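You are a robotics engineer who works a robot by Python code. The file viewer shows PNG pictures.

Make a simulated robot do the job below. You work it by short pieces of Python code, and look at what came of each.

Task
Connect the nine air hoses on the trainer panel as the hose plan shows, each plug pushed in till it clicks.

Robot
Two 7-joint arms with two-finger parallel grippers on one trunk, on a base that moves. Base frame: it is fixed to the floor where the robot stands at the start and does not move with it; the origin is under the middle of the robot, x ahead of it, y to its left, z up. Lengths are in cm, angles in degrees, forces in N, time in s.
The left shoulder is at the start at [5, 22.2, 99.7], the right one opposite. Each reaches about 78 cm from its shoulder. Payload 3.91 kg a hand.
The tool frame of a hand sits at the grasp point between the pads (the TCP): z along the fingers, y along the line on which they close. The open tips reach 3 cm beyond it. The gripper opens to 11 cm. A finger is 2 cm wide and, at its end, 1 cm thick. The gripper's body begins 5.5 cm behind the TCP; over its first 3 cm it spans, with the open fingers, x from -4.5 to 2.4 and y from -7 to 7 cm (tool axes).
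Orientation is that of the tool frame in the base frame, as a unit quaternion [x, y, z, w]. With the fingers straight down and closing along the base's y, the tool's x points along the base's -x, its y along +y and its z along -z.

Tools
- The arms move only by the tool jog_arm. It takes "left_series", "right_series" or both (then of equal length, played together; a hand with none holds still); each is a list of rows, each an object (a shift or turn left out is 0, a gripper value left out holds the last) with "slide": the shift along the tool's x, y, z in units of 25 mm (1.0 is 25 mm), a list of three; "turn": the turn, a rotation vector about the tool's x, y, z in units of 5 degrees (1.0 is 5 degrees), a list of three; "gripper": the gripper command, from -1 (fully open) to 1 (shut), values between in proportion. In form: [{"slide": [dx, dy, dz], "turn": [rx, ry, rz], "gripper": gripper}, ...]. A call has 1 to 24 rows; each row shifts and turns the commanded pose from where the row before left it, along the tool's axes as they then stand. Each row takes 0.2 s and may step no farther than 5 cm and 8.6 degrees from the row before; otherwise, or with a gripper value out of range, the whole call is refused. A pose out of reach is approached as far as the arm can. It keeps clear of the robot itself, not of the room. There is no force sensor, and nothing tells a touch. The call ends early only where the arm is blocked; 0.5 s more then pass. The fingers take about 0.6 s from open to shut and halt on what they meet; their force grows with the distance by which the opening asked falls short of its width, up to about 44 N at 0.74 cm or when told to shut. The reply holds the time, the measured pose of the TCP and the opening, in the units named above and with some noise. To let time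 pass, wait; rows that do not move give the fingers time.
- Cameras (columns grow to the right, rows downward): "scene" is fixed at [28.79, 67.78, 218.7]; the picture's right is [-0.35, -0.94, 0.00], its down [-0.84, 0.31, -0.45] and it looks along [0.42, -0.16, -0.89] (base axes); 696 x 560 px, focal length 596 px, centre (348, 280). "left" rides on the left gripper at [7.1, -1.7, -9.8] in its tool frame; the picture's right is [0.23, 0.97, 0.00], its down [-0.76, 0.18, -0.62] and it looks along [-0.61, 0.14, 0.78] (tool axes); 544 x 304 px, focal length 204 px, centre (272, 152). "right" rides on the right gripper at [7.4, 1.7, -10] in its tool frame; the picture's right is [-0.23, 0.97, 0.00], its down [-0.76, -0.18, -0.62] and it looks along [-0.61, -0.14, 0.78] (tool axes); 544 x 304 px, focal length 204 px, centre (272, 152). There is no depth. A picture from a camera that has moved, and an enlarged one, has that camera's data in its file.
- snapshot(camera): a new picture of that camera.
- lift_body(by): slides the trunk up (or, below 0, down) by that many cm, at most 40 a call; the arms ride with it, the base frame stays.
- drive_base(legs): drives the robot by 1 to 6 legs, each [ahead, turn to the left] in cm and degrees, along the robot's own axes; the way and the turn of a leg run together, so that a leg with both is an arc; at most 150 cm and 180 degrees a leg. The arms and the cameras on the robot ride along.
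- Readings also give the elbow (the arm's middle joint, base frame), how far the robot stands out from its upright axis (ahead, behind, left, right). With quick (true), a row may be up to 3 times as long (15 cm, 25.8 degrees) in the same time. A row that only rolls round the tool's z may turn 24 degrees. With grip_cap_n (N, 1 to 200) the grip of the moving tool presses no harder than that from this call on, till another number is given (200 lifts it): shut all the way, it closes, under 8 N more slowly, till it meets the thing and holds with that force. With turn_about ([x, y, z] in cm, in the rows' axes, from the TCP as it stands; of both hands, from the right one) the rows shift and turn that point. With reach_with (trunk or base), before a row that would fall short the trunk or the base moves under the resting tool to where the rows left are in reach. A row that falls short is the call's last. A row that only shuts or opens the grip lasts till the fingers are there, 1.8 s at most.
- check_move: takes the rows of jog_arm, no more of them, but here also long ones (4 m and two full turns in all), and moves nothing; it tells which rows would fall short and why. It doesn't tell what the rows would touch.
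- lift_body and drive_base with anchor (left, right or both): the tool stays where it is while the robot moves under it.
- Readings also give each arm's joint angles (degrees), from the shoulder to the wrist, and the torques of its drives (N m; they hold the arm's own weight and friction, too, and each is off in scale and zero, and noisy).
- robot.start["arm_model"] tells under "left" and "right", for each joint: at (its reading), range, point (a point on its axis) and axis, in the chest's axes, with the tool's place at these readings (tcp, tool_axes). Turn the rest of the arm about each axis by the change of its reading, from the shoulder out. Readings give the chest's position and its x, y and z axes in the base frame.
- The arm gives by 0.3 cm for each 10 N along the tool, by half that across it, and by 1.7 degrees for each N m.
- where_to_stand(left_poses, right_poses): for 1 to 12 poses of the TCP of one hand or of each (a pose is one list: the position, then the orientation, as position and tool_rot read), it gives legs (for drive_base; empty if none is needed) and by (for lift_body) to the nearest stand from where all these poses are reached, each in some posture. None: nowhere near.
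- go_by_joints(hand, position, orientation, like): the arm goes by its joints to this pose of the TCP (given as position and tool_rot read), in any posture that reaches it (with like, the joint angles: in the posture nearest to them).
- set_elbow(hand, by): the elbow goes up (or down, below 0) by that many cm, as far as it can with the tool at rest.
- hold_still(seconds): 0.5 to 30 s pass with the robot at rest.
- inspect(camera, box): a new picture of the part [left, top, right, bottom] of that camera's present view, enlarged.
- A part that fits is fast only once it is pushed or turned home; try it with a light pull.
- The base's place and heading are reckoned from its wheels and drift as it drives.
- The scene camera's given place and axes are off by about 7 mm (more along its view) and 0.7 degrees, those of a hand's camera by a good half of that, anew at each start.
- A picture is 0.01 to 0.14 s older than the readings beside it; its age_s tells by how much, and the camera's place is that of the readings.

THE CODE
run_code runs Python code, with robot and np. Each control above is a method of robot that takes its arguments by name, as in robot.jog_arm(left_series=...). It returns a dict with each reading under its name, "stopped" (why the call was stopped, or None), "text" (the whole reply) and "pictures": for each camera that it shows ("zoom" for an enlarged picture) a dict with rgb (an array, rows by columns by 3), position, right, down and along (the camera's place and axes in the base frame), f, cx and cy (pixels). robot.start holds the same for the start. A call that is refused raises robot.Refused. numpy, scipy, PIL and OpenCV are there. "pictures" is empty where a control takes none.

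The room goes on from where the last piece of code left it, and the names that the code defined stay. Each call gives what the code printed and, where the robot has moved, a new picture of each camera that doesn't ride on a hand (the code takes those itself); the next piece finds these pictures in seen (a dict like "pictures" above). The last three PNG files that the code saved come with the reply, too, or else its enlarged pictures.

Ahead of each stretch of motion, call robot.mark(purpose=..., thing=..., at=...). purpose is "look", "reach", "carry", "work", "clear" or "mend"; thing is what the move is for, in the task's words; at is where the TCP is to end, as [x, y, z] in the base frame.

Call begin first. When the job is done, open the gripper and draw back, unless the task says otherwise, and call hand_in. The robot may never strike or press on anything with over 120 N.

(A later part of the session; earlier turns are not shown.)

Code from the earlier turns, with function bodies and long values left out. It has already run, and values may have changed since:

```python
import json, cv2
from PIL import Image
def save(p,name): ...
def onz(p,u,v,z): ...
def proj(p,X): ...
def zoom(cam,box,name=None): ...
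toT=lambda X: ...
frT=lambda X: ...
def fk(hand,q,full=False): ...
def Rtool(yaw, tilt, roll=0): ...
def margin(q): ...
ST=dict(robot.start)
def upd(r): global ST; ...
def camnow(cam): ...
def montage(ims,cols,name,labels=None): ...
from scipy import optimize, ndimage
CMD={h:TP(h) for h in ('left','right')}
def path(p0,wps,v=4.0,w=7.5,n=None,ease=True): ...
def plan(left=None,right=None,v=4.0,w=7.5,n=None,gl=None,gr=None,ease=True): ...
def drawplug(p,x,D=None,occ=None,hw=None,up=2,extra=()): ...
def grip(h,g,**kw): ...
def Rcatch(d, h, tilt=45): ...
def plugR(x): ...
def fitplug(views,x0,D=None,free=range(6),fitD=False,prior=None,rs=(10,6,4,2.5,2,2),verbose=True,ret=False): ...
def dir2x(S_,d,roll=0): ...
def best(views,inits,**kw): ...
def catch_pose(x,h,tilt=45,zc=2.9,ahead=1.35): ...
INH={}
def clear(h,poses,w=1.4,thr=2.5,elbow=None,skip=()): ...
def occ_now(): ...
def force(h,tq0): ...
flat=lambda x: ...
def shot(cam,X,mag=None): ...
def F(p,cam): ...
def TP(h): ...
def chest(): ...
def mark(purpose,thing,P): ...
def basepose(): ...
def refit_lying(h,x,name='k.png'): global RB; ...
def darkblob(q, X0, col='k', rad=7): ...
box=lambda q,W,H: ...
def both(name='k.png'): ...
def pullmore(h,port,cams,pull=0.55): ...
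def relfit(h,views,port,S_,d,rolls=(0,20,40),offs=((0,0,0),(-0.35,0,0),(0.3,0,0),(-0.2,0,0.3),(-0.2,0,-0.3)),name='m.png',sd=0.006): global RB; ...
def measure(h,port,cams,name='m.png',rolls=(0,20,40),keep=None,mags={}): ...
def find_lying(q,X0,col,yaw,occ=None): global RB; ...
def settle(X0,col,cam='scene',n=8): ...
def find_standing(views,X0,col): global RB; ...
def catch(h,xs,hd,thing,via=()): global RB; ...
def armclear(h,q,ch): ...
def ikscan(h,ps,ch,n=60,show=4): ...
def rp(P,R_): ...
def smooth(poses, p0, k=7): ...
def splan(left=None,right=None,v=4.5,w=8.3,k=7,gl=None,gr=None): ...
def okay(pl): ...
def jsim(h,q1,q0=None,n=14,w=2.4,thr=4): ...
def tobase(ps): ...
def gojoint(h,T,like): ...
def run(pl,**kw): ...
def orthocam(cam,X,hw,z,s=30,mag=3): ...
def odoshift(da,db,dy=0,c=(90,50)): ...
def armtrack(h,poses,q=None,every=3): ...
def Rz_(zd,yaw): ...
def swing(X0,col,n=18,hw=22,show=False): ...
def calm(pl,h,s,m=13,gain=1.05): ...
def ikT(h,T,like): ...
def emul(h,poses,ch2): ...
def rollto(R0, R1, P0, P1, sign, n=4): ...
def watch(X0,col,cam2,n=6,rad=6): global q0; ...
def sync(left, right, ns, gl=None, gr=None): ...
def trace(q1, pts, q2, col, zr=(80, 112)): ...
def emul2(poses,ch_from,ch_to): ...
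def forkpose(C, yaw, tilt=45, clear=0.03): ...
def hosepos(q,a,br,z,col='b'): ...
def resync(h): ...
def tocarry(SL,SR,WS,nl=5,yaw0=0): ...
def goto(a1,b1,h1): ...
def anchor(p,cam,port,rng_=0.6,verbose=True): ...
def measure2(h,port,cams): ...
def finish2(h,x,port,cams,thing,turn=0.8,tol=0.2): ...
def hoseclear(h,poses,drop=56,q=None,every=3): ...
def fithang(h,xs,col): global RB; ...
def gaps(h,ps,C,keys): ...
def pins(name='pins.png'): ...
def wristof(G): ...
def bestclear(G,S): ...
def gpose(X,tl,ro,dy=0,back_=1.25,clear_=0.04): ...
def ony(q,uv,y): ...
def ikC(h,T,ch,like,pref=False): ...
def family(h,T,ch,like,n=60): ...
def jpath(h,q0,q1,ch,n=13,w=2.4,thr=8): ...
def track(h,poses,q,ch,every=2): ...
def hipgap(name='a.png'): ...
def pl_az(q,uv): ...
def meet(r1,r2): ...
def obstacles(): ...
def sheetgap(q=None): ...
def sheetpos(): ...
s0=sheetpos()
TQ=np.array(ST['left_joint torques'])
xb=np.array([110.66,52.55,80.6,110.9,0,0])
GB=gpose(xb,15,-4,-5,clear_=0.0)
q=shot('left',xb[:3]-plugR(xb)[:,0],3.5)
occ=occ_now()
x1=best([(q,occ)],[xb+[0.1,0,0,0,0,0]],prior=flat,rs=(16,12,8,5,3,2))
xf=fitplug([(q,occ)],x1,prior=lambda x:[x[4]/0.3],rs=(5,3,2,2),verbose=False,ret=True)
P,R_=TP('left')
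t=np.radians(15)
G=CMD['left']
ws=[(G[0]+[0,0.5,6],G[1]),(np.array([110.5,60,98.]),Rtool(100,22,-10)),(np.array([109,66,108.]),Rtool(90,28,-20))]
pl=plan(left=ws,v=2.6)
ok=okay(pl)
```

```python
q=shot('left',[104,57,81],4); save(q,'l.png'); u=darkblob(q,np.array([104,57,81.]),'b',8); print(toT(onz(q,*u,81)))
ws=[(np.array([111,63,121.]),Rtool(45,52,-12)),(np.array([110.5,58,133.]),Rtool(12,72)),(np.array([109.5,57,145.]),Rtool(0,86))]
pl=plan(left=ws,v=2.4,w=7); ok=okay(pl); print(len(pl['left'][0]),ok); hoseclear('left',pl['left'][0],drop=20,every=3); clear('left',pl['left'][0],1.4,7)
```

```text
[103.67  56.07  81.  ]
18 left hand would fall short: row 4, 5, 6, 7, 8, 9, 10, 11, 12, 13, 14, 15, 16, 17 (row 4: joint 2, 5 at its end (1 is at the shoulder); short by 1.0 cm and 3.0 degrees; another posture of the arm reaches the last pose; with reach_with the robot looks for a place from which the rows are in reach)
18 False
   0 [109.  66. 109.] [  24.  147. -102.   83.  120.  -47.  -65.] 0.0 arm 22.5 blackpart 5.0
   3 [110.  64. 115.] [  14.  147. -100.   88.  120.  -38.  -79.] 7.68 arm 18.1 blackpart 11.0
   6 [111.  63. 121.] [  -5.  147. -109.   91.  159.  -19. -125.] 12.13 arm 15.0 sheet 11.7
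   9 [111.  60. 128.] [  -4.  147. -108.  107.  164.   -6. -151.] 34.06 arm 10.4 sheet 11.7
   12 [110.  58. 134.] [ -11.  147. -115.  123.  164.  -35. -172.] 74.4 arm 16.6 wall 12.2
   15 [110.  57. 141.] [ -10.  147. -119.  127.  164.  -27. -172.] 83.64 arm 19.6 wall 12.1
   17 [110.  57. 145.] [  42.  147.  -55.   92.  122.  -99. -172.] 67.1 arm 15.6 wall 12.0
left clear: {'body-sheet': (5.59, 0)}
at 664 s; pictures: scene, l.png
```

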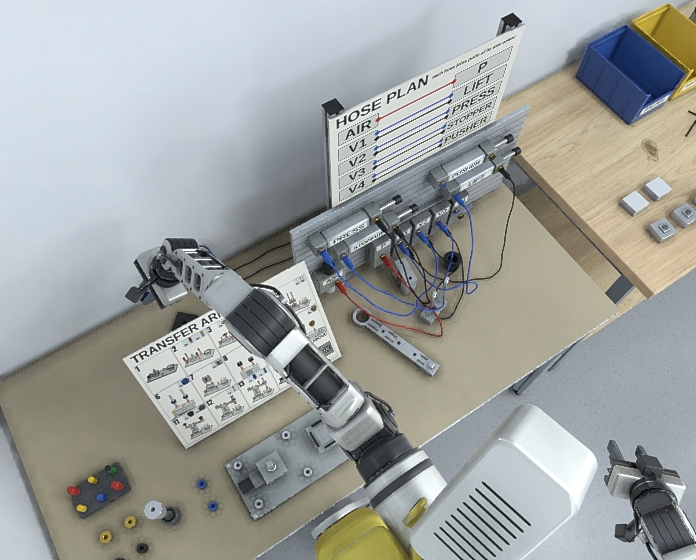

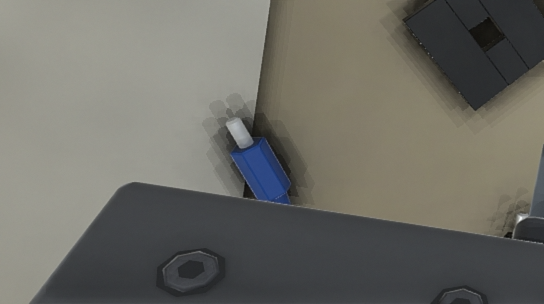

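```python
ws=[(np.array([110,56,116.]),Rtool(75,38,-12)),(np.array([110,54,130.]),Rtool(48,55)),(np.array([108.5,54,145.]),Rtool(36,70))]
pl=plan(left=ws,v=2.4,w=7); ok=okay(pl); print(len(pl['left'][0]),ok); hoseclear('left',pl['left'][0],drop=20,every=3); clear('left',pl['left'][0],1.4,7)
c0=CMD['left']; CMD['left']=ws[-1]
pb=splan(left=[(np.array([106,52,158.]),Rtool(26,88)),(np.array([102,48,168.]),Rtool(10,108)),(np.array([88,34,168.]),Rtool(-30,108)),(np.array([78,26,158.]),Rtool(-55,95))],v=3.6,w=7); CMD['left']=c0
print(len(pb['left'][0]),okay({'left':(pl['left'][0]+pb['left'][0],None)})); hoseclear('left',pl['left'][0][::3]+pb['left'][0],drop=57.5,every=2)
```

```text
19 left hand would fall short: row 6, 7, 8, 9, 10, 11, 12, 13, 14, 15, 16, 17, 18, 19 (row 6: joint 2, 5 at its end (1 is at the shoulder); short by 0.9 cm and 1.0 degrees; another posture of the arm reaches the last pose; with reach_with the robot looks for a place from which the rows are in reach)
19 False
   0 [109.  65. 109.] [  23.  146. -101.   82.  121.  -49.  -64.] 0.0 arm 22.5 blackpart 4.7
   3 [110.  60. 113.] [ 35. 146. -82.  81. 100. -72. -62.] 0.0 arm 22.5 blackpart 9.8
   6 [110.  56. 118.] [ 41. 142. -66.  79.  85. -90. -71.] 0.0 arm 22.3 sheet 11.1
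   9 [110.  55. 125.] [  46.  140.  -53.   78.   70. -100.  -90.] 0.0 arm 21.4 sheet 10.5
   12 [110.  54. 132.] [  48.  137.  -39.   76.   56. -105. -109.] 0.0 arm 19.6 sheet 11.9
   15 [109.  54. 139.] [  48.  134.  -24.   72.   41. -107. -123.] 0.0 arm 17.7 wall 14.1
   18 [108.  54. 145.] [  45.  131.   -9.   67.   30. -105. -136.] 0.0 arm 16.5 wall 14.3
left clear: {'body-sheet': (5.56, 0)}
43 left hand would fall short: row 5, 6, 7, 8, 9, 10, 11, 12, 13, 14, 15, 16, 17, 18, 19, 20, 21, 22, 23, 24 (row 5: joint 2, 5 at its end (1 is at the shoulder); short by 4.6 cm and 10.0 degrees; another posture of the arm reaches the last pose; with reach_with the robot looks for a place from which the rows are in reach)
24 False
   0 [109.  65. 109.] [  23.  146. -101.   82.  121.  -49.  -64.] 0.0 arm 22.5 blackpart -1.4
   2 [110.  56. 118.] [ 26. 147. -74.  79. 102. -76. -72.] 0.0 arm 22.3 sheet 6.8
   4 [110.  54. 132.] [  37.  147.  -50.   76.   74.  -93. -103.] 0.0 arm 21.1 sheet 5.9
   6 [108.  54. 145.] [  39.  145.  -28.   67.   55.  -95. -125.] 0.0 arm 18.9 blackpart 7.5
   8 [108.  54. 146.] [  41.  138.  -17.   67.   42.  -99. -131.] 0.0 arm 17.7 blackpart 8.4
   10 [108.  53. 150.] [  40.  135.   -6.   65.   32.  -99. -138.] 0.0 arm 16.9 sheet 9.2
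   12 [106.  52. 155.] [  37.  134.    5.   63.   26.  -93. -145.] 0.0 arm 16.5 sheet 8.5
   14 [104.  50. 161.] [  32.  135.   14.   61.   24.  -84. -150.] 0.0 arm 16.3 sheet 7.5
   16 [102.  48. 165.] [  30.  136.   21.   61.   27.  -78. -153.] 0.0 arm 15.9 sheet 5.5
   18 [ 98.  44. 167.] [  30.  137.   27.   65.   35.  -75. -154.] 0.0 arm 15.5 sheet 4.2
   20 [ 94.  40. 168.] [  29.  138.   31.   70.   44.  -75. -153.] 0.0 arm 15.3 sheet 4.4
   22 [ 89.  35. 166.] [  29.  138.   33.   76.   55.  -77. -150.] 0.0 arm 15.4 panel 6.8
   24 [ 85.  31. 164.] [  30.  137.   35.   83.   65.  -78. -145.] 0.0 arm 15.8 sheet 11.5
   26 [ 81.  28. 161.] [  31.  135.   36.   89.   72.  -79. -141.] 0.0 arm 16.3 sheet 14.7
   28 [ 79.  27. 159.] [  31.  134.   36.   93.   77.  -79. -138.] 0.0 arm 16.8 sheet 16.6
   30 [ 78.  26. 158.] [  31.  134.   36.   95.   79.  -78. -137.] 0.0 arm 17.0 sheet 17.4
at 664 s; pictures: scene
```

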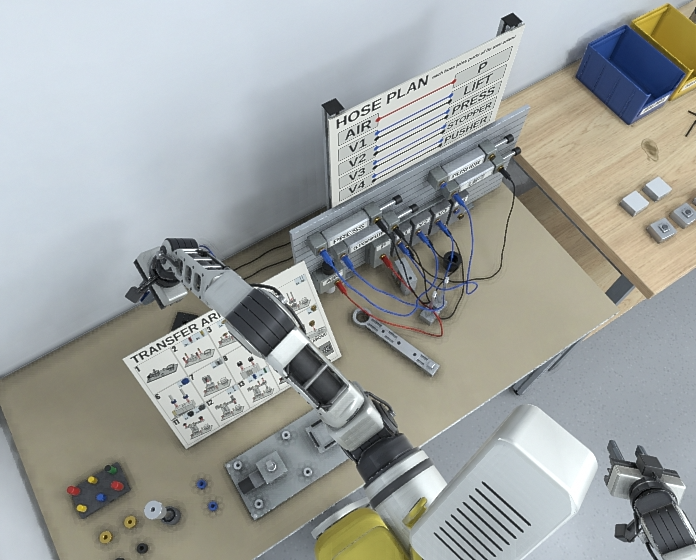

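```python
import inspect as _i
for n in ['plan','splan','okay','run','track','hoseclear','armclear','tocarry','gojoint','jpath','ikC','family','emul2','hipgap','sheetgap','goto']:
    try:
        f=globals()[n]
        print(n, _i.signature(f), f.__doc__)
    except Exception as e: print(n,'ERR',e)
print(basepose(), TP('left') if callable(TP) else TP)
```

```text
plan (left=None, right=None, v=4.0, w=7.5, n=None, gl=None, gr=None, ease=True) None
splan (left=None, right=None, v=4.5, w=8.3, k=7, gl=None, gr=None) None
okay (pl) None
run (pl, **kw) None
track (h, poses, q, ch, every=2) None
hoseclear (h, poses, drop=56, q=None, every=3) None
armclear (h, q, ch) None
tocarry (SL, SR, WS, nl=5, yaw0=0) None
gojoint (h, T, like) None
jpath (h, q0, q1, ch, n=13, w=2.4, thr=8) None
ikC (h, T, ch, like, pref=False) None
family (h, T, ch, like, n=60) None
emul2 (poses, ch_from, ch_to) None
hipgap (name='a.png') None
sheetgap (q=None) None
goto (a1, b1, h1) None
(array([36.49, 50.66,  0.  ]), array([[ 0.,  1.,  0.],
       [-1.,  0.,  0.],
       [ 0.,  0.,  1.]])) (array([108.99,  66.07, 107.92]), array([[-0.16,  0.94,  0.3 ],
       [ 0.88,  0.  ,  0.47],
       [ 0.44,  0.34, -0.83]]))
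at 664 s; pictures: none, as the robot has not moved
```

```python
import types
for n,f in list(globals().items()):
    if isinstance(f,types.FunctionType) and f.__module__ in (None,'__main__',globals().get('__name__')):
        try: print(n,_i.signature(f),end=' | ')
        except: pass
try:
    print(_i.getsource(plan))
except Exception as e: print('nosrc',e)
r1=robot.snapshot(camera='scene'); r2=robot.snapshot(camera='left')
from PIL import Image
Image.fromarray(r1['pictures']['scene']['rgb']).resize((1392,1120)).save('s.png')
Image.fromarray(r2['pictures']['left']['rgb']).resize((1088,608)).save('l.png')
print(r2['text'])
```

```text
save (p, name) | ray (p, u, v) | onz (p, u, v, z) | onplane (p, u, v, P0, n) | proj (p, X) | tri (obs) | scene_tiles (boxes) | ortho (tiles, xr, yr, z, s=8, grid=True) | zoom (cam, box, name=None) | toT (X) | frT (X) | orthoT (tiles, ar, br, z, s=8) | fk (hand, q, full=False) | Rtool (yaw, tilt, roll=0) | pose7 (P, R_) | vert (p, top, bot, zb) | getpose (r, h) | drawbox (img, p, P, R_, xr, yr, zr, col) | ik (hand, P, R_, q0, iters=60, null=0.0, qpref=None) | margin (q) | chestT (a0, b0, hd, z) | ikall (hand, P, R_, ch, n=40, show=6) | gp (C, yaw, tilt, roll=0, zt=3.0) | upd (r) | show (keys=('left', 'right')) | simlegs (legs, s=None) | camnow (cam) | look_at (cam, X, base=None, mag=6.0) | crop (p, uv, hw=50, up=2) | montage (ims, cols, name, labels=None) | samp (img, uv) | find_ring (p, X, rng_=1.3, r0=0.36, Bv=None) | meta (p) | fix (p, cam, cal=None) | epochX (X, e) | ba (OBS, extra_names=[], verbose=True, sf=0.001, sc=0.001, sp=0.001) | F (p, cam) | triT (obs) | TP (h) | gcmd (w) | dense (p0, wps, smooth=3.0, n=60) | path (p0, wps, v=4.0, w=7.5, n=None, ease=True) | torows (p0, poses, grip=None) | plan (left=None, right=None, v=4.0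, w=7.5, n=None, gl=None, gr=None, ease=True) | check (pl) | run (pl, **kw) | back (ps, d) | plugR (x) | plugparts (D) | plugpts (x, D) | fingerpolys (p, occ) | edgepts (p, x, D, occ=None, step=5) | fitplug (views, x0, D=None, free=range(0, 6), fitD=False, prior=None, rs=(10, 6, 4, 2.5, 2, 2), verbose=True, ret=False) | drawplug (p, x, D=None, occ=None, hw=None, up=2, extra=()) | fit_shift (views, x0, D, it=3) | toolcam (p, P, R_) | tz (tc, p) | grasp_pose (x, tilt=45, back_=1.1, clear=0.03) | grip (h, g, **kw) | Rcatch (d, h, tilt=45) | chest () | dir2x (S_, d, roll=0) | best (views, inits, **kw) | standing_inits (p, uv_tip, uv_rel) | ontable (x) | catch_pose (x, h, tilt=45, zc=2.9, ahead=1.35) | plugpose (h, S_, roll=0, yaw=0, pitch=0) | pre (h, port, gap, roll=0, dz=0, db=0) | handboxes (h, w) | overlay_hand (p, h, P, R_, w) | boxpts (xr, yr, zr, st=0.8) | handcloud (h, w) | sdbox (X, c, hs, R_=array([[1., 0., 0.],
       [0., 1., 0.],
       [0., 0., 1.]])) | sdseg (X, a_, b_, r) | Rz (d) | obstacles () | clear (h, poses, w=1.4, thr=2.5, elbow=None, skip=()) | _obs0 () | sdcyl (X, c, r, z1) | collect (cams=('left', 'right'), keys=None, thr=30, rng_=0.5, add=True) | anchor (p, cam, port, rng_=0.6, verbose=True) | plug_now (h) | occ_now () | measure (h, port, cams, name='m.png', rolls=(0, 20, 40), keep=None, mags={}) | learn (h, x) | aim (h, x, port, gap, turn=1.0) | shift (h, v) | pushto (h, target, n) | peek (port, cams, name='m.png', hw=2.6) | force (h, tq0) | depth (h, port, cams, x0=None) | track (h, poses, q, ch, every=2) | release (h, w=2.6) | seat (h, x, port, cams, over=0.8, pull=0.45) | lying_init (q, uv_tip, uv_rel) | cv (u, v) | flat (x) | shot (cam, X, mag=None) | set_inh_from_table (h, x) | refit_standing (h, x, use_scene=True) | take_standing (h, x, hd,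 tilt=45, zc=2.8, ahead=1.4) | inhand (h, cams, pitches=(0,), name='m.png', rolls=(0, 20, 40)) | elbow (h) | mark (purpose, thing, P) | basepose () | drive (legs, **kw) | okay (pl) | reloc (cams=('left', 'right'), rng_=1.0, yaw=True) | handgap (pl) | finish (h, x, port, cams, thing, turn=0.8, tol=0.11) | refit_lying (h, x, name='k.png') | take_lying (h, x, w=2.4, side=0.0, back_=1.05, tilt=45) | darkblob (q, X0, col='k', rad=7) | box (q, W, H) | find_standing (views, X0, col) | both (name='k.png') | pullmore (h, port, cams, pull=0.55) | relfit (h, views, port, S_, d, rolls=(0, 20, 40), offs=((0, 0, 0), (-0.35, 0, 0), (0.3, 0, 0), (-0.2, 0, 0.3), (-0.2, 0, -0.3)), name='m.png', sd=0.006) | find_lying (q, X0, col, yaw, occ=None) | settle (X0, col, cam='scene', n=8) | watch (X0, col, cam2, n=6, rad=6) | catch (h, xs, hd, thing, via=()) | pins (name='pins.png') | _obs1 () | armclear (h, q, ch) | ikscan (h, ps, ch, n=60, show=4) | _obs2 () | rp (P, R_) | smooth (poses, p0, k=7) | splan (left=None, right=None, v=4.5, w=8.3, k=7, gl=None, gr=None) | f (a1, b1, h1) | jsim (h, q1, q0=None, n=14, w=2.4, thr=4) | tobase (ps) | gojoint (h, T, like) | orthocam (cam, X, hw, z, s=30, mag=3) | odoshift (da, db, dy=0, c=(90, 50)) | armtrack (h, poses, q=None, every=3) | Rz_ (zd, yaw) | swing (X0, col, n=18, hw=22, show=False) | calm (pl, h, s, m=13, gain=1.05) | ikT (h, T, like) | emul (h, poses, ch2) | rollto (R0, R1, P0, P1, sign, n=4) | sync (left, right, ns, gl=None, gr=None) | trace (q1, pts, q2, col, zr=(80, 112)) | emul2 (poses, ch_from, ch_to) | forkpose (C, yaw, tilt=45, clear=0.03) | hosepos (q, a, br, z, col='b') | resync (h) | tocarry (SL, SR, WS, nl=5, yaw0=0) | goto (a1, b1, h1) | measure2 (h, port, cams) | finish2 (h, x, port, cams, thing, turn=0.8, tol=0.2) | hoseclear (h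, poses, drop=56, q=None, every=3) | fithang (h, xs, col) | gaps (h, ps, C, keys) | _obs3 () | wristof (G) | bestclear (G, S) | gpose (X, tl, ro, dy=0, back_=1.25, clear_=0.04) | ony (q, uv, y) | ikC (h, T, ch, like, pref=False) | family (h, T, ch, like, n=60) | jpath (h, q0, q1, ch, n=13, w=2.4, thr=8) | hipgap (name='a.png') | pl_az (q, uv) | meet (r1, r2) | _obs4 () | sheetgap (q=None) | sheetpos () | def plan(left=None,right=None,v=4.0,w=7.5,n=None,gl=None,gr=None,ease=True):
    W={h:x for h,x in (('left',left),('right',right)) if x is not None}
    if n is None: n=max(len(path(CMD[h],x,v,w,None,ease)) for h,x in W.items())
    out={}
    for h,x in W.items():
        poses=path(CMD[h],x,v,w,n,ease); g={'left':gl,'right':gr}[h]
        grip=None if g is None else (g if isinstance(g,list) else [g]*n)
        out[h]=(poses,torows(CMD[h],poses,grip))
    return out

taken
at 664 s; pictures: s.png, l.png
```

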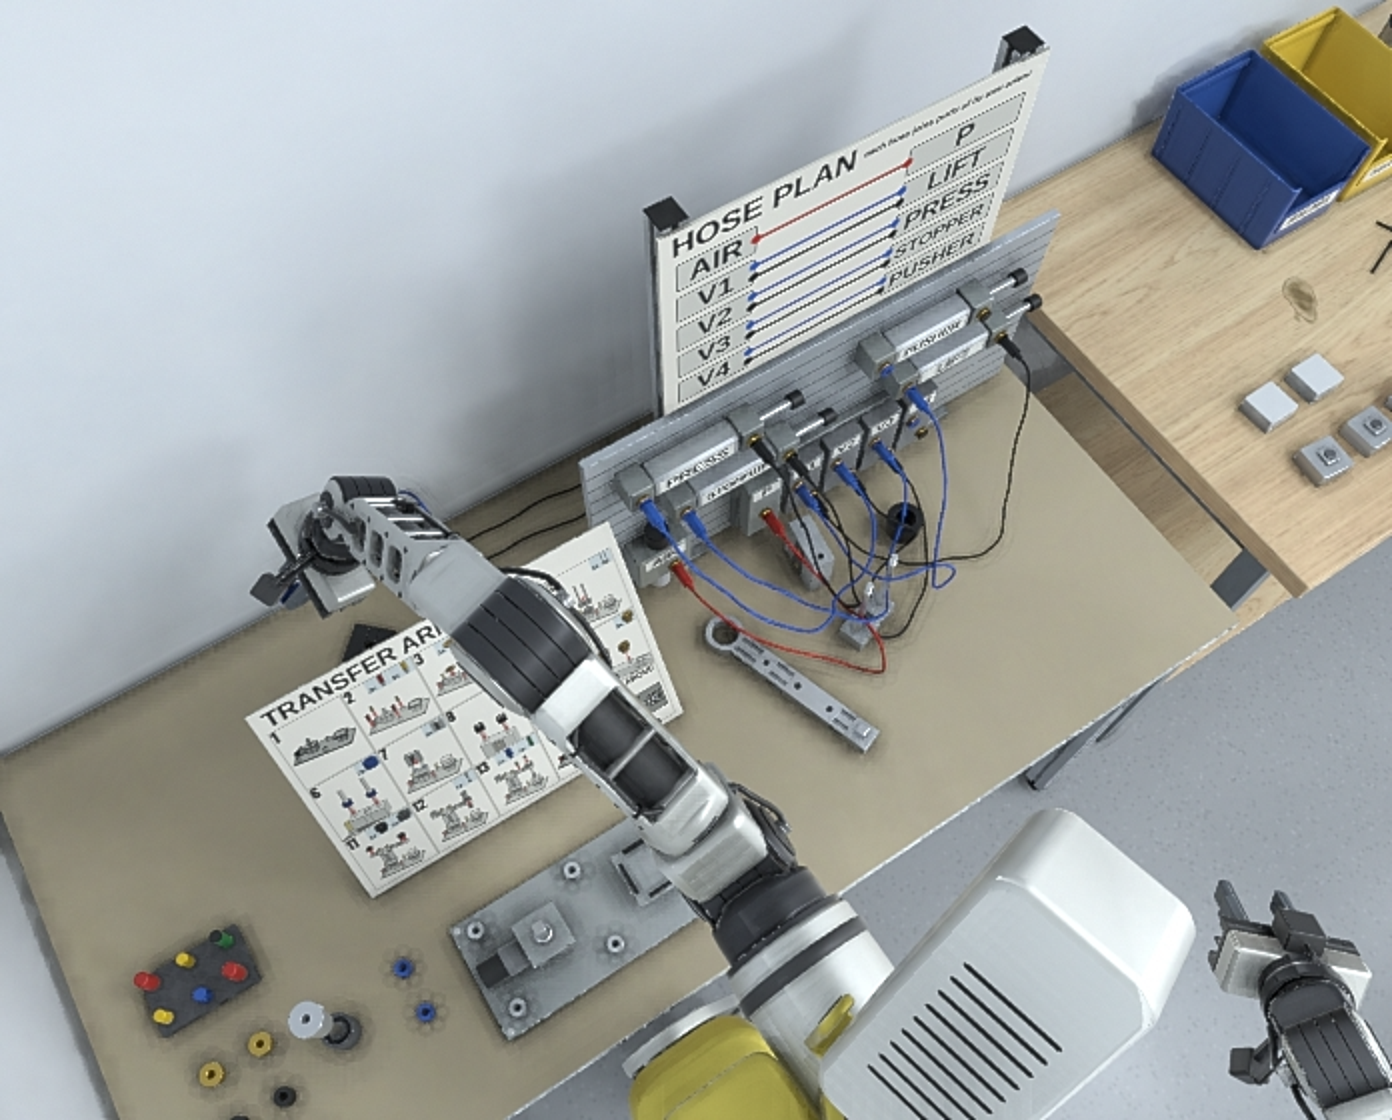

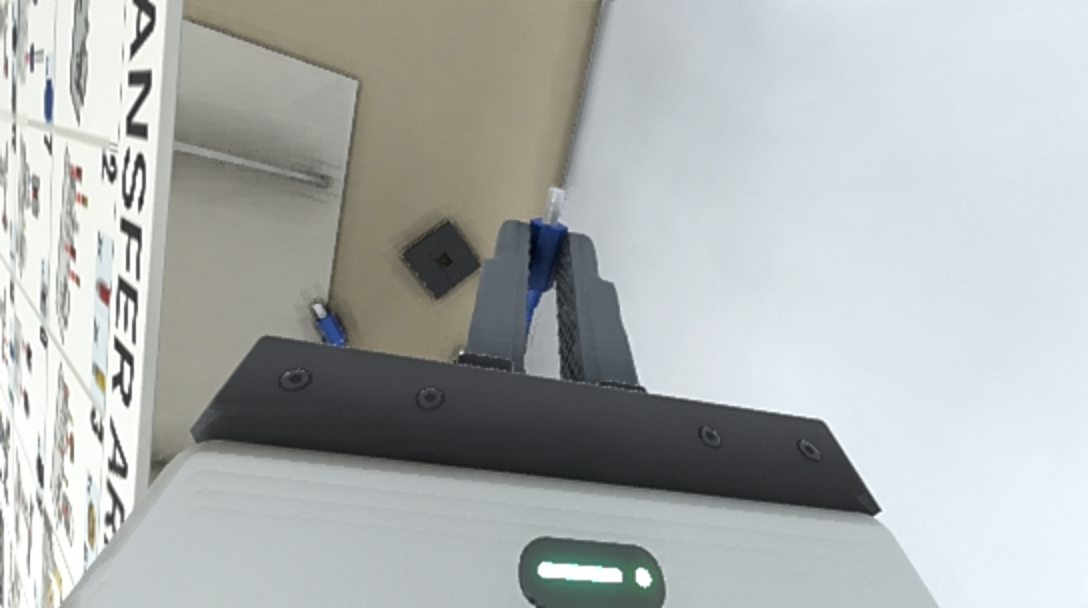

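```python
print({k:v for k,v in ST.items() if k not in('text',)})
print(ST['text'])
ch=chest(); q0=np.array(ST['left_joint angles'])
def fam(T,like,n=120):
    fm=family('left',T,ch,like,n); fm.sort(key=lambda t:t[3][1]); last=None
    for q,c,k,el in fm:
        if last is None or abs(el[1]-last)>=2: print('   ',np.round(q),c,k,el,'m',round(margin(q))); last=el[1]
print('now'); fam(CMD['left'],q0)
ws=[(np.array([110,56,116.]),Rtool(75,38,-12)),(np.array([110,54,130.]),Rtool(48,55)),(np.array([108.5,54,145.]),Rtool(36,70))]
for w_ in ws: print(w_[0], w_[0]-19*w_[1][:,2]); fam(w_,[35,140,-70,80,95,-70,-70])
```

```text
{'stopped': None, 'clock': 663.8, 'left_position': [97.3, 82.58, 107.92], 'left_tool_rot': [0.595, 0.75, 0.282, -0.068], 'left_opening': 1.33, 'left_joint angles': [17.4, 144.3, -106.1, 82.3, 133.2, -42.1, -69.1], 'left_joint torques': [-3.62, 11.96, 0.61, -5.8, -0.46, 0.11, -0.02], 'left_elbow': [68.22, 65.37, 136.34], 'right_position': [27.03, 13.1, 108.28], 'right_tool_rot': [0.293, 0.876, -0.121, 0.364], 'right_opening': 4.01, 'right_joint angles': [115.7, 49.8, -103.8, 126.0, -100.5, 47.5, -139.4], 'right_joint torques': [9.74, -1.28, 3.85, -0.97, -0.26, -0.49, 0.01], 'right_elbow': [-11.81, 26.83, 123.41], "left joints allow a turn about the tool's z of": [110.0, -260.0], 'trunk travel left (down, up)': [-39.0, 9.3], 'robot x, y, heading': [27.62, 57.3, -81.8], 'stands out': [47.5, 29.3, 76.4, 50.1], 'chest position': [27.74, 56.99, 114.79], 'chest axes': [[0.1442, -0.9895, 0.0001], [0.9895, 0.1442, 0.0001], [-0.0002, 0.0001, 1.0]]}
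clock: 663.8
left_position: [97.3, 82.58, 107.92]
left_tool_rot: [0.595, 0.75, 0.282, -0.068]
left_opening: 1.33
left_joint angles: [17.4, 144.3, -106.1, 82.3, 133.2, -42.1, -69.1]
left_joint torques: [-3.62, 11.96, 0.61, -5.8, -0.46, 0.11, -0.02]
left_elbow: [68.22, 65.37, 136.34]
right_position: [27.03, 13.1, 108.28]
right_tool_rot: [0.293, 0.876, -0.121, 0.364]
right_opening: 4.01
right_joint angles: [115.7, 49.8, -103.8, 126.0, -100.5, 47.5, -139.4]
right_joint torques: [9.74, -1.28, 3.85, -0.97, -0.26, -0.49, 0.01]
right_elbow: [-11.81, 26.83, 123.41]
left joints allow a turn about the tool's z of: [110.0, -260.0]
trunk travel left (down, up): [-39.0, 9.3]
robot x, y, heading: [27.62, 57.3, -81.8]
stands out: [47.5, 29.3, 76.4, 50.1]
chest position: [27.74, 56.99, 114.79]
chest axes: [[0.1442, -0.9895, 0.0001], [0.9895, 0.1442, 0.0001], [-0.0002, 0.0001, 1.0]]
now
    [   1.  140. -112.   82.  164.  -35.  -88.] 13.7 sheet [ 79.  47. 136.] m 0
    [   6.  141. -110.   82.  152.  -37.  -80.] 13.7 sheet [ 79.  49. 137.] m 6
    [  11.  143. -108.   82.  143.  -39.  -74.] 13.7 sheet [ 78.  51. 137.] m 4
    [  17.  144. -106.   82.  133.  -42.  -69.] 13.7 sheet [ 78.  53. 137.] m 3
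    [  21.  145. -104.   82.  126.  -45.  -65.] 13.7 sheet [ 77.  55. 136.] m 2
    [  28.  146. -101.   82.  116.  -51.  -61.] 13.7 sheet [ 77.  57. 135.] m 1
    [ 33. 147. -99.  82. 111. -54. -59.] 13.7 sheet [ 77.  59. 135.] m 0
[110.  56. 116.] [103.97  45.51 130.65]
    [ 16. 147. -81.  79. 116. -67. -71.] 14.4 wall [ 77.  52. 138.] m 0
    [ 23. 146. -78.  79. 109. -72. -68.] 14.4 wall [ 77.  54. 137.] m 1
    [ 27. 145. -76.  79. 104. -75. -67.] 14.4 wall [ 77.  56. 136.] m 2
    [ 33. 144. -73.  79.  97. -81. -66.] 14.4 wall [ 78.  58. 134.] m 3
    [ 45. 140. -68.  79.  85. -91. -66.] 14.4 wall [ 79.  60. 131.] m 7
    [  64.  133.  -61.   79.   65. -106.  -70.] 14.4 wall [ 82.  62. 124.] m 9
[110.  54. 130.] [ 99.59  42.43 140.9 ]
    [  35.  147.  -53.   76.   78.  -91. -100.] 11.9 plan [ 76.  58. 135.] m 0
    [  47.  139.  -44.   76.   61. -103. -104.] 12.0 plan [ 79.  60. 131.] m 8
[108.5  54.  145. ] [ 94.06  43.51 151.5 ]
    [  44.  133.  -13.   67.   35. -104. -134.] 17.4 plan [ 81.  58. 131.] m 11
at 664 s; pictures: none, as the robot has not moved
```

```python
for w1 in [ws[0],(np.array([110,55,114.]),Rtool(78,33,-12)),(np.array([110,55,117.]),Rtool(72,40,-10))]:
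    pl=plan(left=[w1],v=2.5,w=5); print(len(pl['left'][0]),okay(pl)); clear('left',pl['left'][0],1.4,4); track('left',pl['left'][0],q0,ch,every=3)
```

```text
7 left hand would fall short: row 7 (row 7: joint 2, 5 at its end (1 is at the shoulder); short by 0.8 cm and 1.0 degrees; another posture of the arm reaches the last pose; with reach_with the robot looks for a place from which the rows are in reach)
7 False
left clear: {}
   0 [109.  65. 109.] [  23.  146. -101.   82.  121.  -49.  -64.] 0.0 (14.3, 'sheet', array([ 77.,  55., 136.]))
   3 [110.  60. 113.] [ 35. 146. -83.  81. 101. -71. -62.] 0.0 (14.7, 'wall', array([ 77.,  59., 134.]))
   6 [110.  56. 116.] [ 42. 141. -69.  79.  88. -89. -66.] 0.0 (14.4, 'wall', array([ 79.,  60., 132.]))
7 True
left clear: {}
   0 [109.  65. 108.] [  24.  146. -101.   82.  122.  -49.  -64.] 0.0 (14.2, 'sheet', array([ 77.,  55., 136.]))
   3 [110.  60. 112.] [ 36. 145. -83.  81. 102. -71. -61.] 0.0 (14.3, 'wall', array([ 77.,  59., 134.]))
   6 [110.  55. 114.] [ 44. 139. -69.  78.  90. -89. -63.] 0.0 (13.8, 'wall', array([ 80.,  60., 131.]))
7 left hand would fall short: row 6 (row 6: joint 2, 5 at its end (1 is at the shoulder); short by 1.2 cm and 2.0 degrees; another posture of the arm reaches the last pose; with reach_with the robot looks for a place from which the rows are in reach)
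7 False
left clear: {}
   0 [109.  65. 109.] [  23.  146. -101.   82.  121.  -49.  -64.] 0.0 (14.3, 'sheet', array([ 77.,  55., 136.]))
   3 [110.  60. 113.] [ 34. 146. -82.  81. 100. -72. -63.] 0.0 (14.7, 'wall', array([ 77.,  59., 134.]))
   6 [110.  55. 117.] [ 41. 140. -66.  78.  86. -91. -69.] 0.0 (13.3, 'plan', array([ 79.,  59., 132.]))
at 664 s; pictures: scene
```

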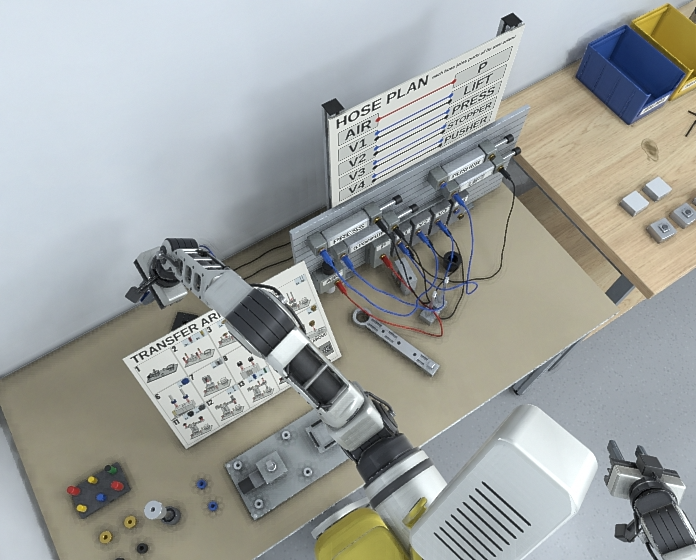

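```python
for T,like in ((ws[1],[50,137,-42,76,57,-105,-105]),((np.array([109.5,54,128.]),Rtool(55,48)),[50,137,-45,74,60,-100,-100]),(ws[0],[52,138,-65,79,78,-96,-67])):
    q1,e=ikC('left',T,ch,like); print(np.round(q1),e); ps=jpath('left',q0,q1,ch,n=7,w=1.4,thr=5)
```

```text
[  49.  137.  -42.   76.   57. -106. -106.] 1.7481816399222277e-06
   [109.  66. 108.] dev 0 [ 0.3  0.5 -0.8] (13.6, 'sheet', array([ 78.,  53., 137.]))
   [110.  61. 108.] dev 5 [ 0.3  0.5 -0.8] (13.9, 'wall', array([ 78.,  54., 136.]))
   [111.  57. 110.] dev 7 [ 0.3  0.5 -0.8] (13.0, 'panel', array([ 79.,  56., 134.]))
   [112.  54. 113.] dev 8 [ 0.4  0.5 -0.8] (13.1, 'panel', array([ 79.,  57., 133.]))
   [112.  52. 118.] dev 8 [ 0.5  0.5 -0.7] (11.3, 'plan', array([ 79.,  58., 132.]))
   [112.  52. 124.] dev 5 [ 0.5  0.6 -0.6] (10.6, 'plan', array([ 80.,  59., 131.]))
   [110.  54. 130.] dev 0 [ 0.5  0.6 -0.6] (12.0, 'plan', array([ 80.,  60., 129.]))
left clear: {'body-sheet': (4.84, 0)}
[  46.  136.  -43.   71.   65. -109. -101.] 0.0008401229779137646
   [109.  66. 108.] dev 0 [ 0.3  0.5 -0.8] (13.6, 'sheet', array([ 78.,  53., 137.]))
   [110.  61. 108.] dev 4 [ 0.3  0.5 -0.8] (13.7, 'wall', array([ 78.,  54., 136.]))
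   [111.  57. 110.] dev 7 [ 0.3  0.5 -0.8] (13.0, 'wall', array([ 79.,  55., 135.]))
   [112.  55. 113.] dev 8 [ 0.3  0.5 -0.8] (13.1, 'wall', array([ 79.,  56., 133.]))
   [112.  53. 118.] dev 7 [ 0.4  0.5 -0.7] (11.6, 'plan', array([ 80.,  57., 132.]))
   [111.  53. 123.] dev 4 [ 0.4  0.6 -0.7] (10.8, 'plan', array([ 80.,  58., 131.]))
   [109.  54. 128.] dev 0 [ 0.4  0.6 -0.7] (11.6, 'plan', array([ 81.,  59., 130.]))
left clear: {'body-sheet': (4.84, 0)}
[ 52. 138. -65.  79.  78. -97. -67.] 5.114700936491939e-07
   [109.  66. 108.] dev 0 [ 0.3  0.5 -0.8] (13.6, 'sheet', array([ 78.,  53., 137.]))
   [109.  63. 107.] dev 3 [ 0.3  0.4 -0.9] (13.2, 'sheet', array([ 78.,  55., 136.]))
   [109.  60. 107.] dev 5 [ 0.2  0.5 -0.9] (13.5, 'sheet', array([ 79.,  56., 134.]))
   [109.  58. 108.] dev 5 [ 0.2  0.5 -0.9] (13.1, 'panel', array([ 79.,  58., 133.]))
   [110.  57. 110.] dev 4 [ 0.3  0.5 -0.8] (12.8, 'panel', array([ 79.,  59., 132.]))
   [110.  56. 113.] dev 3 [ 0.3  0.5 -0.8] (13.8, 'wall', array([ 80.,  60., 130.]))
   [110.  56. 116.] dev 0 [ 0.3  0.6 -0.8] (14.4, 'wall', array([ 80.,  61., 128.]))
left clear: {'body-sheet': (4.35, 1)}
at 664 s; pictures: none, as the robot has not moved
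```

```python
mark('carry','blue hose (PUSHER to V4)',ws[1][0])
r=gojoint('left',ws[1],[47,139,-44,76,61,-103,-104])
print(ST['left_opening'])
both('k.png')
pl=splan(left=[ws[2]],v=2.0,w=4); print(len(pl['left'][0]),okay(pl))
```

```text
None [109.98  54.06 130.02] [  45.  140.  -45.   77.   64. -102. -103.] [ 79.03  60.   131.2 ] [ 36.57  50.32 114.8 ]
1.33
14 True
at 667 s; pictures: scene, k.png
```

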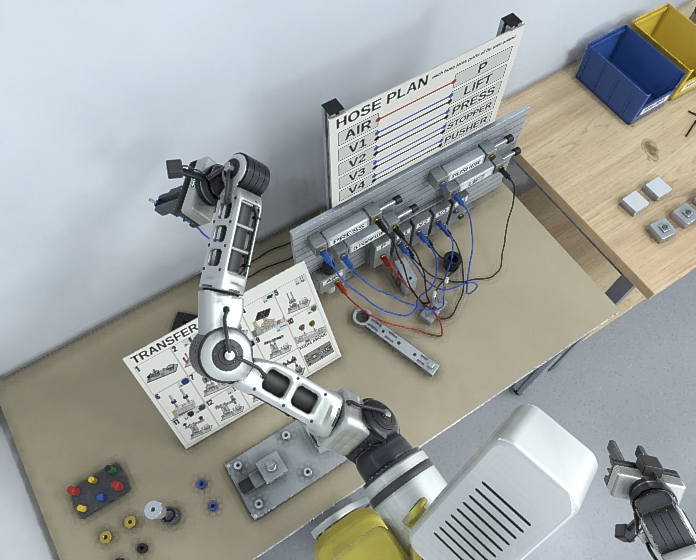

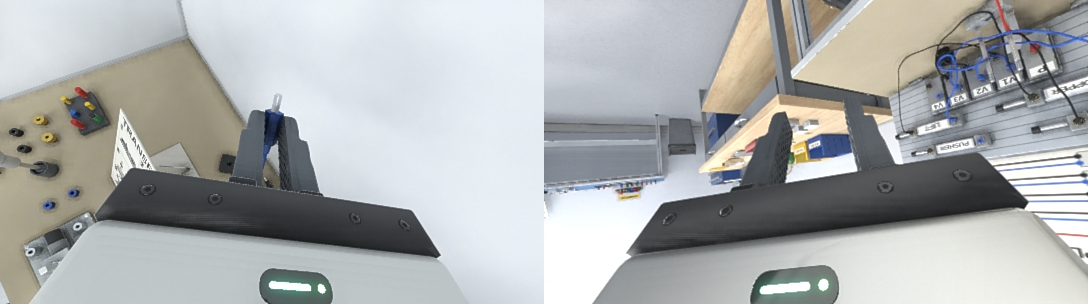

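```python
A_=lambda *v:np.array(v,float)
UP=[ws[2],(A_(106,52,158),Rtool(26,88))]
OVER=[(A_(102,48,168),Rtool(10,108)),(A_(88,34,168),Rtool(-30,108)),(A_(78,26,158),Rtool(-55,95))]
pl=splan(left=UP,v=2.0,w=4); print(len(pl['left'][0]),okay(pl)); hoseclear('left',pl['left'][0],57)
pl2=splan(left=UP+OVER,v=3.0,w=6); print(len(pl2['left'][0]),okay(pl2)); hoseclear('left',pl2['left'][0],57)
zoom('scene',[130,200,330,360],'z.png');
```

```text
21 True
   0 [110.  54. 130.] [  48.  138.  -43.   76.   59. -105. -105.] 0.0 arm 20.0 sheet 6.0
   3 [110.  54. 133.] [  52.  133.  -35.   76.   48. -109. -113.] 0.0 arm 18.6 sheet 5.9
   6 [109.  54. 138.] [  52.  131.  -24.   74.   37. -110. -124.] 0.0 arm 17.2 sheet 5.7
   9 [109.  54. 143.] [  48.  128.  -10.   70.   27. -108. -135.] 0.0 arm 16.2 blackpart 7.1
   12 [108.  53. 149.] [  42.  127.    3.   66.   21. -103. -144.] 0.0 arm 15.9 sheet 9.2
   15 [107.  53. 154.] [  35.  129.   12.   62.   18.  -96. -149.] 0.0 arm 16.1 sheet 8.8
   18 [106.  52. 157.] [  31.  131.   17.   59.   18.  -91. -151.] 0.0 arm 16.2 sheet 8.5
   20 [106.  52. 158.] [  30.  131.   19.   58.   17.  -90. -152.] 0.0 arm 16.3 sheet 8.4
32 True
   0 [110.  54. 130.] [  48.  138.  -42.   76.   59. -105. -106.] 0.0 arm 20.0 sheet 6.0
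   3 [110.  54. 134.] [  51.  134.  -33.   75.   47. -109. -115.] 0.0 arm 18.4 sheet 5.8
   6 [109.  54. 142.] [  48.  132.  -17.   71.   34. -107. -129.] 0.0 arm 16.9 sheet 6.9
   9 [107.  53. 151.] [  40.  131.    1.   65.   25. -100. -142.] 0.0 arm 16.3 sheet 9.1
   12 [105.  51. 159.] [  33.  133.   14.   61.   22.  -88. -149.] 0.0 arm 16.3 sheet 8.0
   15 [102.  48. 165.] [  30.  135.   22.   60.   25.  -78. -154.] 0.0 arm 16.0 sheet 6.1
   18 [ 97.  43. 168.] [  29.  137.   28.   65.   36.  -74. -155.] 0.0 arm 15.4 sheet 4.8
   21 [ 91.  37. 168.] [  29.  138.   32.   73.   50.  -76. -151.] 0.0 arm 15.3 panel 5.5
   24 [ 85.  32. 165.] [  30.  137.   35.   81.   63.  -77. -146.] 0.0 arm 15.7 panel 10.7
   27 [ 81.  28. 161.] [  31.  135.   36.   90.   74.  -79. -140.] 0.0 arm 16.4 sheet 15.3
   30 [ 78.  26. 158.] [  31.  134.   36.   94.   79.  -78. -137.] 0.0 arm 16.9 sheet 17.3
   31 [ 78.  26. 158.] [  31.  134.   36.   95.   79.  -78. -137.] 0.0 arm 17.0 sheet 17.6
at 667 s; pictures: scene, z.png
```

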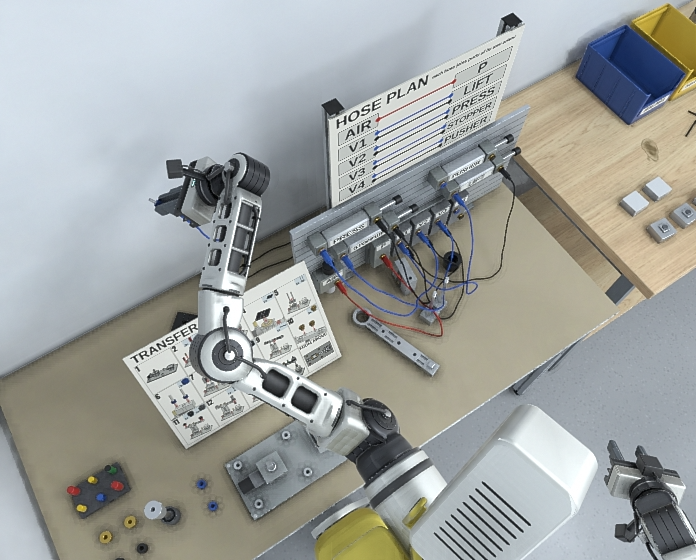

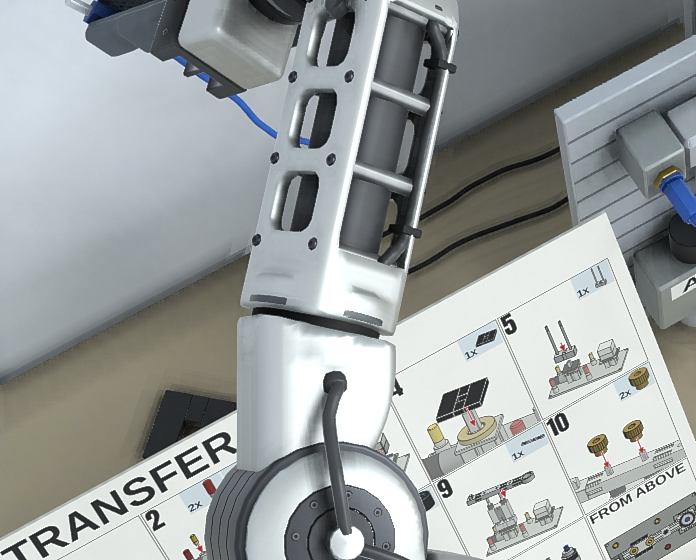

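```python
UP=[(A_(109,55,143),Rtool(37,68)),(A_(107,53,159),Rtool(26,88))]
pl=splan(left=UP,v=2.0,w=4); 
if okay(pl):
    mark('carry','blue hose (PUSHER to V4)',UP[-1][0]); r=run(pl)
ims=[zoom('scene',[100,100,400,380])['rgb'] for i in range(4)]
montage([cv2.resize(i,(600,560)) for i in ims],2,'k.png')
```

```text
left err [ 0.03  0.07 -0.02] [0.   0.12 0.37] open 1.33 q [  30.  139.    4.   51.   32.  -83. -147.] elb [ 81.  52. 136.]
at 672 s; pictures: scene, k.png
```

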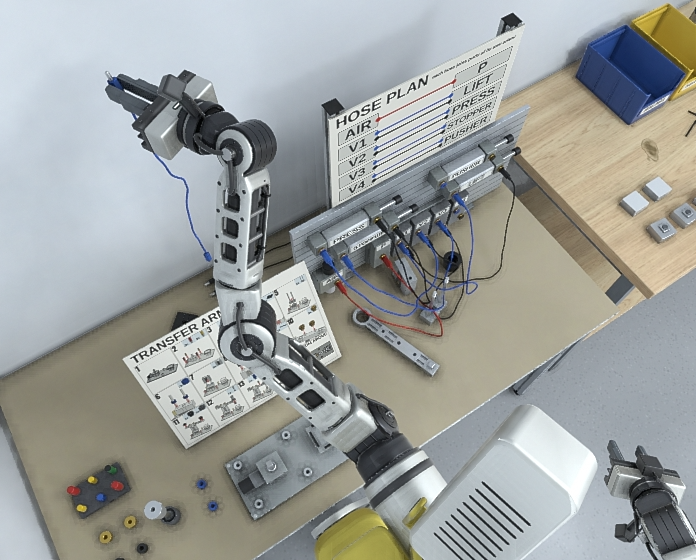

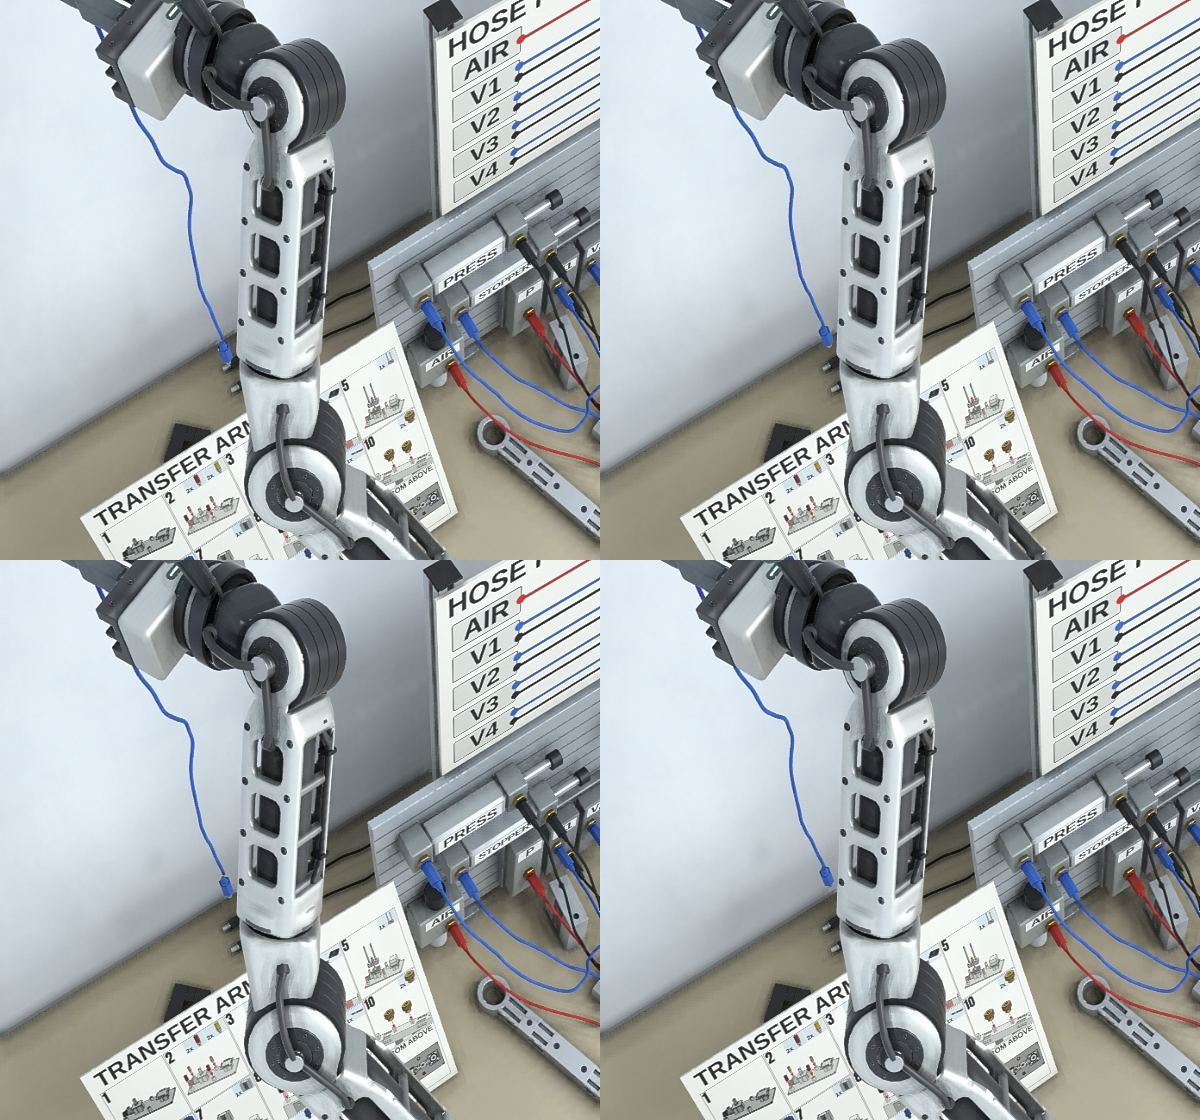

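```python
fs=F(camnow('scene'),'scene'); print('cam',toT(fs['position']))
# drop: scene ray through the swinging plug against the vertical under the hand
out=[]
for i in range(14):
    q=F(zoom('scene',[170,210,250,300]),'scene'); im=q['rgb'].astype(np.int16); m=(im[...,2]>im[...,0]+45)&(im[...,2]>im[...,1]+25)
    dt=cv2.distanceTransform(m.astype(np.uint8),cv2.DIST_L2,5); j=np.unravel_index(dt.argmax(),dt.shape); out.append(toT(onz(q,j[1]+.5,j[0]+.5,104.))[:2])
print(np.round(np.array(out).T,1))
ch=chest(); ql=np.array(ST['left_joint angles']); qr=np.array(ST['right_joint angles']); print('right',CMD['right'][0],CMD['right'][1][:,2])
for P,yaw in (((62,12,160),-80),((62,8,160),-75),((66,10,160),-70),((58,8,160),-90)):
    T=(A_(*P),Rtool(yaw,95)); q,e=ikC('left',T,ch,[10,135,40,90,80,-60,-130]); pts=fk('left',q,True)[2]@ch[1].T+ch[0]
    X=A_(P[0],P[1]+1,104); print(P,np.round(q),round(e,2),'elbow px',proj(fs,frT(pts[3])).round(),'wrist px',proj(fs,frT(pts[5])).round(),'plug px',proj(fs,frT(X)).round())
    for hd in (0,-20,-40):
        C=catch_pose(dir2x(X,A_(0,0,-1)),hd,45,2.8,1.5) if False else (X+[0,0,1.5]-Rcatch([0,0,-1],hd)[:,2]*2.8,Rcatch([0,0,-1],hd))
        q,e=ikC('right',C,ch,qr); print('    hd',hd,np.round(q),round(e,2),round(margin(q)))
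```

```text
cam [ 41.77  60.53 219.88]
[[106.7 108.  110.1 111.1 111.6 111.5 110.9 109.9 108.7 107.3 106.2 105.5 105.6 106.3]
 [ 55.1  54.4  53.3  52.7  52.3  52.3  52.6  53.1  53.9  54.6  55.3  55.7  55.8  55.5]]
right [ 29.79   6.92 108.3 ] [ 0.5  -0.5  -0.71]
(62, 12, 160) [   7.  146.   49.   84.   89.  -58. -128.] 0.0 elbow px [303. 314.] wrist px [485. 283.] plug px [487. 346.]
    hd 0 [  90.   -4.  -78.   85.  -90.   57. -172.] 3.33 0
    hd -20 [ 110.   -5.  -96.   93.  -97.   42. -141.] 0.0 18
    hd -40 [ 114.  -11.  -96.   95. -110.   55. -110.] 0.0 12
(62, 8, 160) [  -6.  147.   61.   79.   76.  -66. -126.] 0.09 elbow px [336. 298.] wrist px [523. 275.] plug px [502. 336.]
    hd 0 [  86.   -6.  -73.   75.  -90.   61. -172.] 6.68 0
    hd -20 [ 108.   -5.  -97.   85.  -91.   42. -152.] 0.0 18
    hd -40 [ 112.  -10.  -98.   88. -107.   52. -118.] 0.0 13
(66, 10, 160) [   3.  147.   49.   81.   80.  -63. -126.] 0.0 elbow px [314. 309.] wrist px [500. 266.] plug px [483. 326.]
    hd 0 [  89.  -13.  -76.   70.  -90.   59. -172.] 5.78 0
    hd -20 [ 108.  -12.  -96.   80.  -92.   43. -149.] 0.0 11
    hd -40 [ 112.  -18.  -96.   81. -107.   54. -117.] 0.0 5
(58, 8, 160) [  -2.  147.   56.   80.   90.  -51. -131.] 0.01 elbow px [327. 302.] wrist px [514. 272.] plug px [515. 352.]
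    hd 0 [  85.    1.  -72.   84.  -90.   63. -172.] 6.32 0
    hd -20 [ 109.    3.  -98.   94.  -92.   41. -151.] 0.0 21
    hd -40 [ 112.   -2.  -98.   97. -109.   52. -116.] 0.0 21
at 676 s; pictures: 1966_zoom.png, 1967_zoom.png, 1968_zoom.png
```

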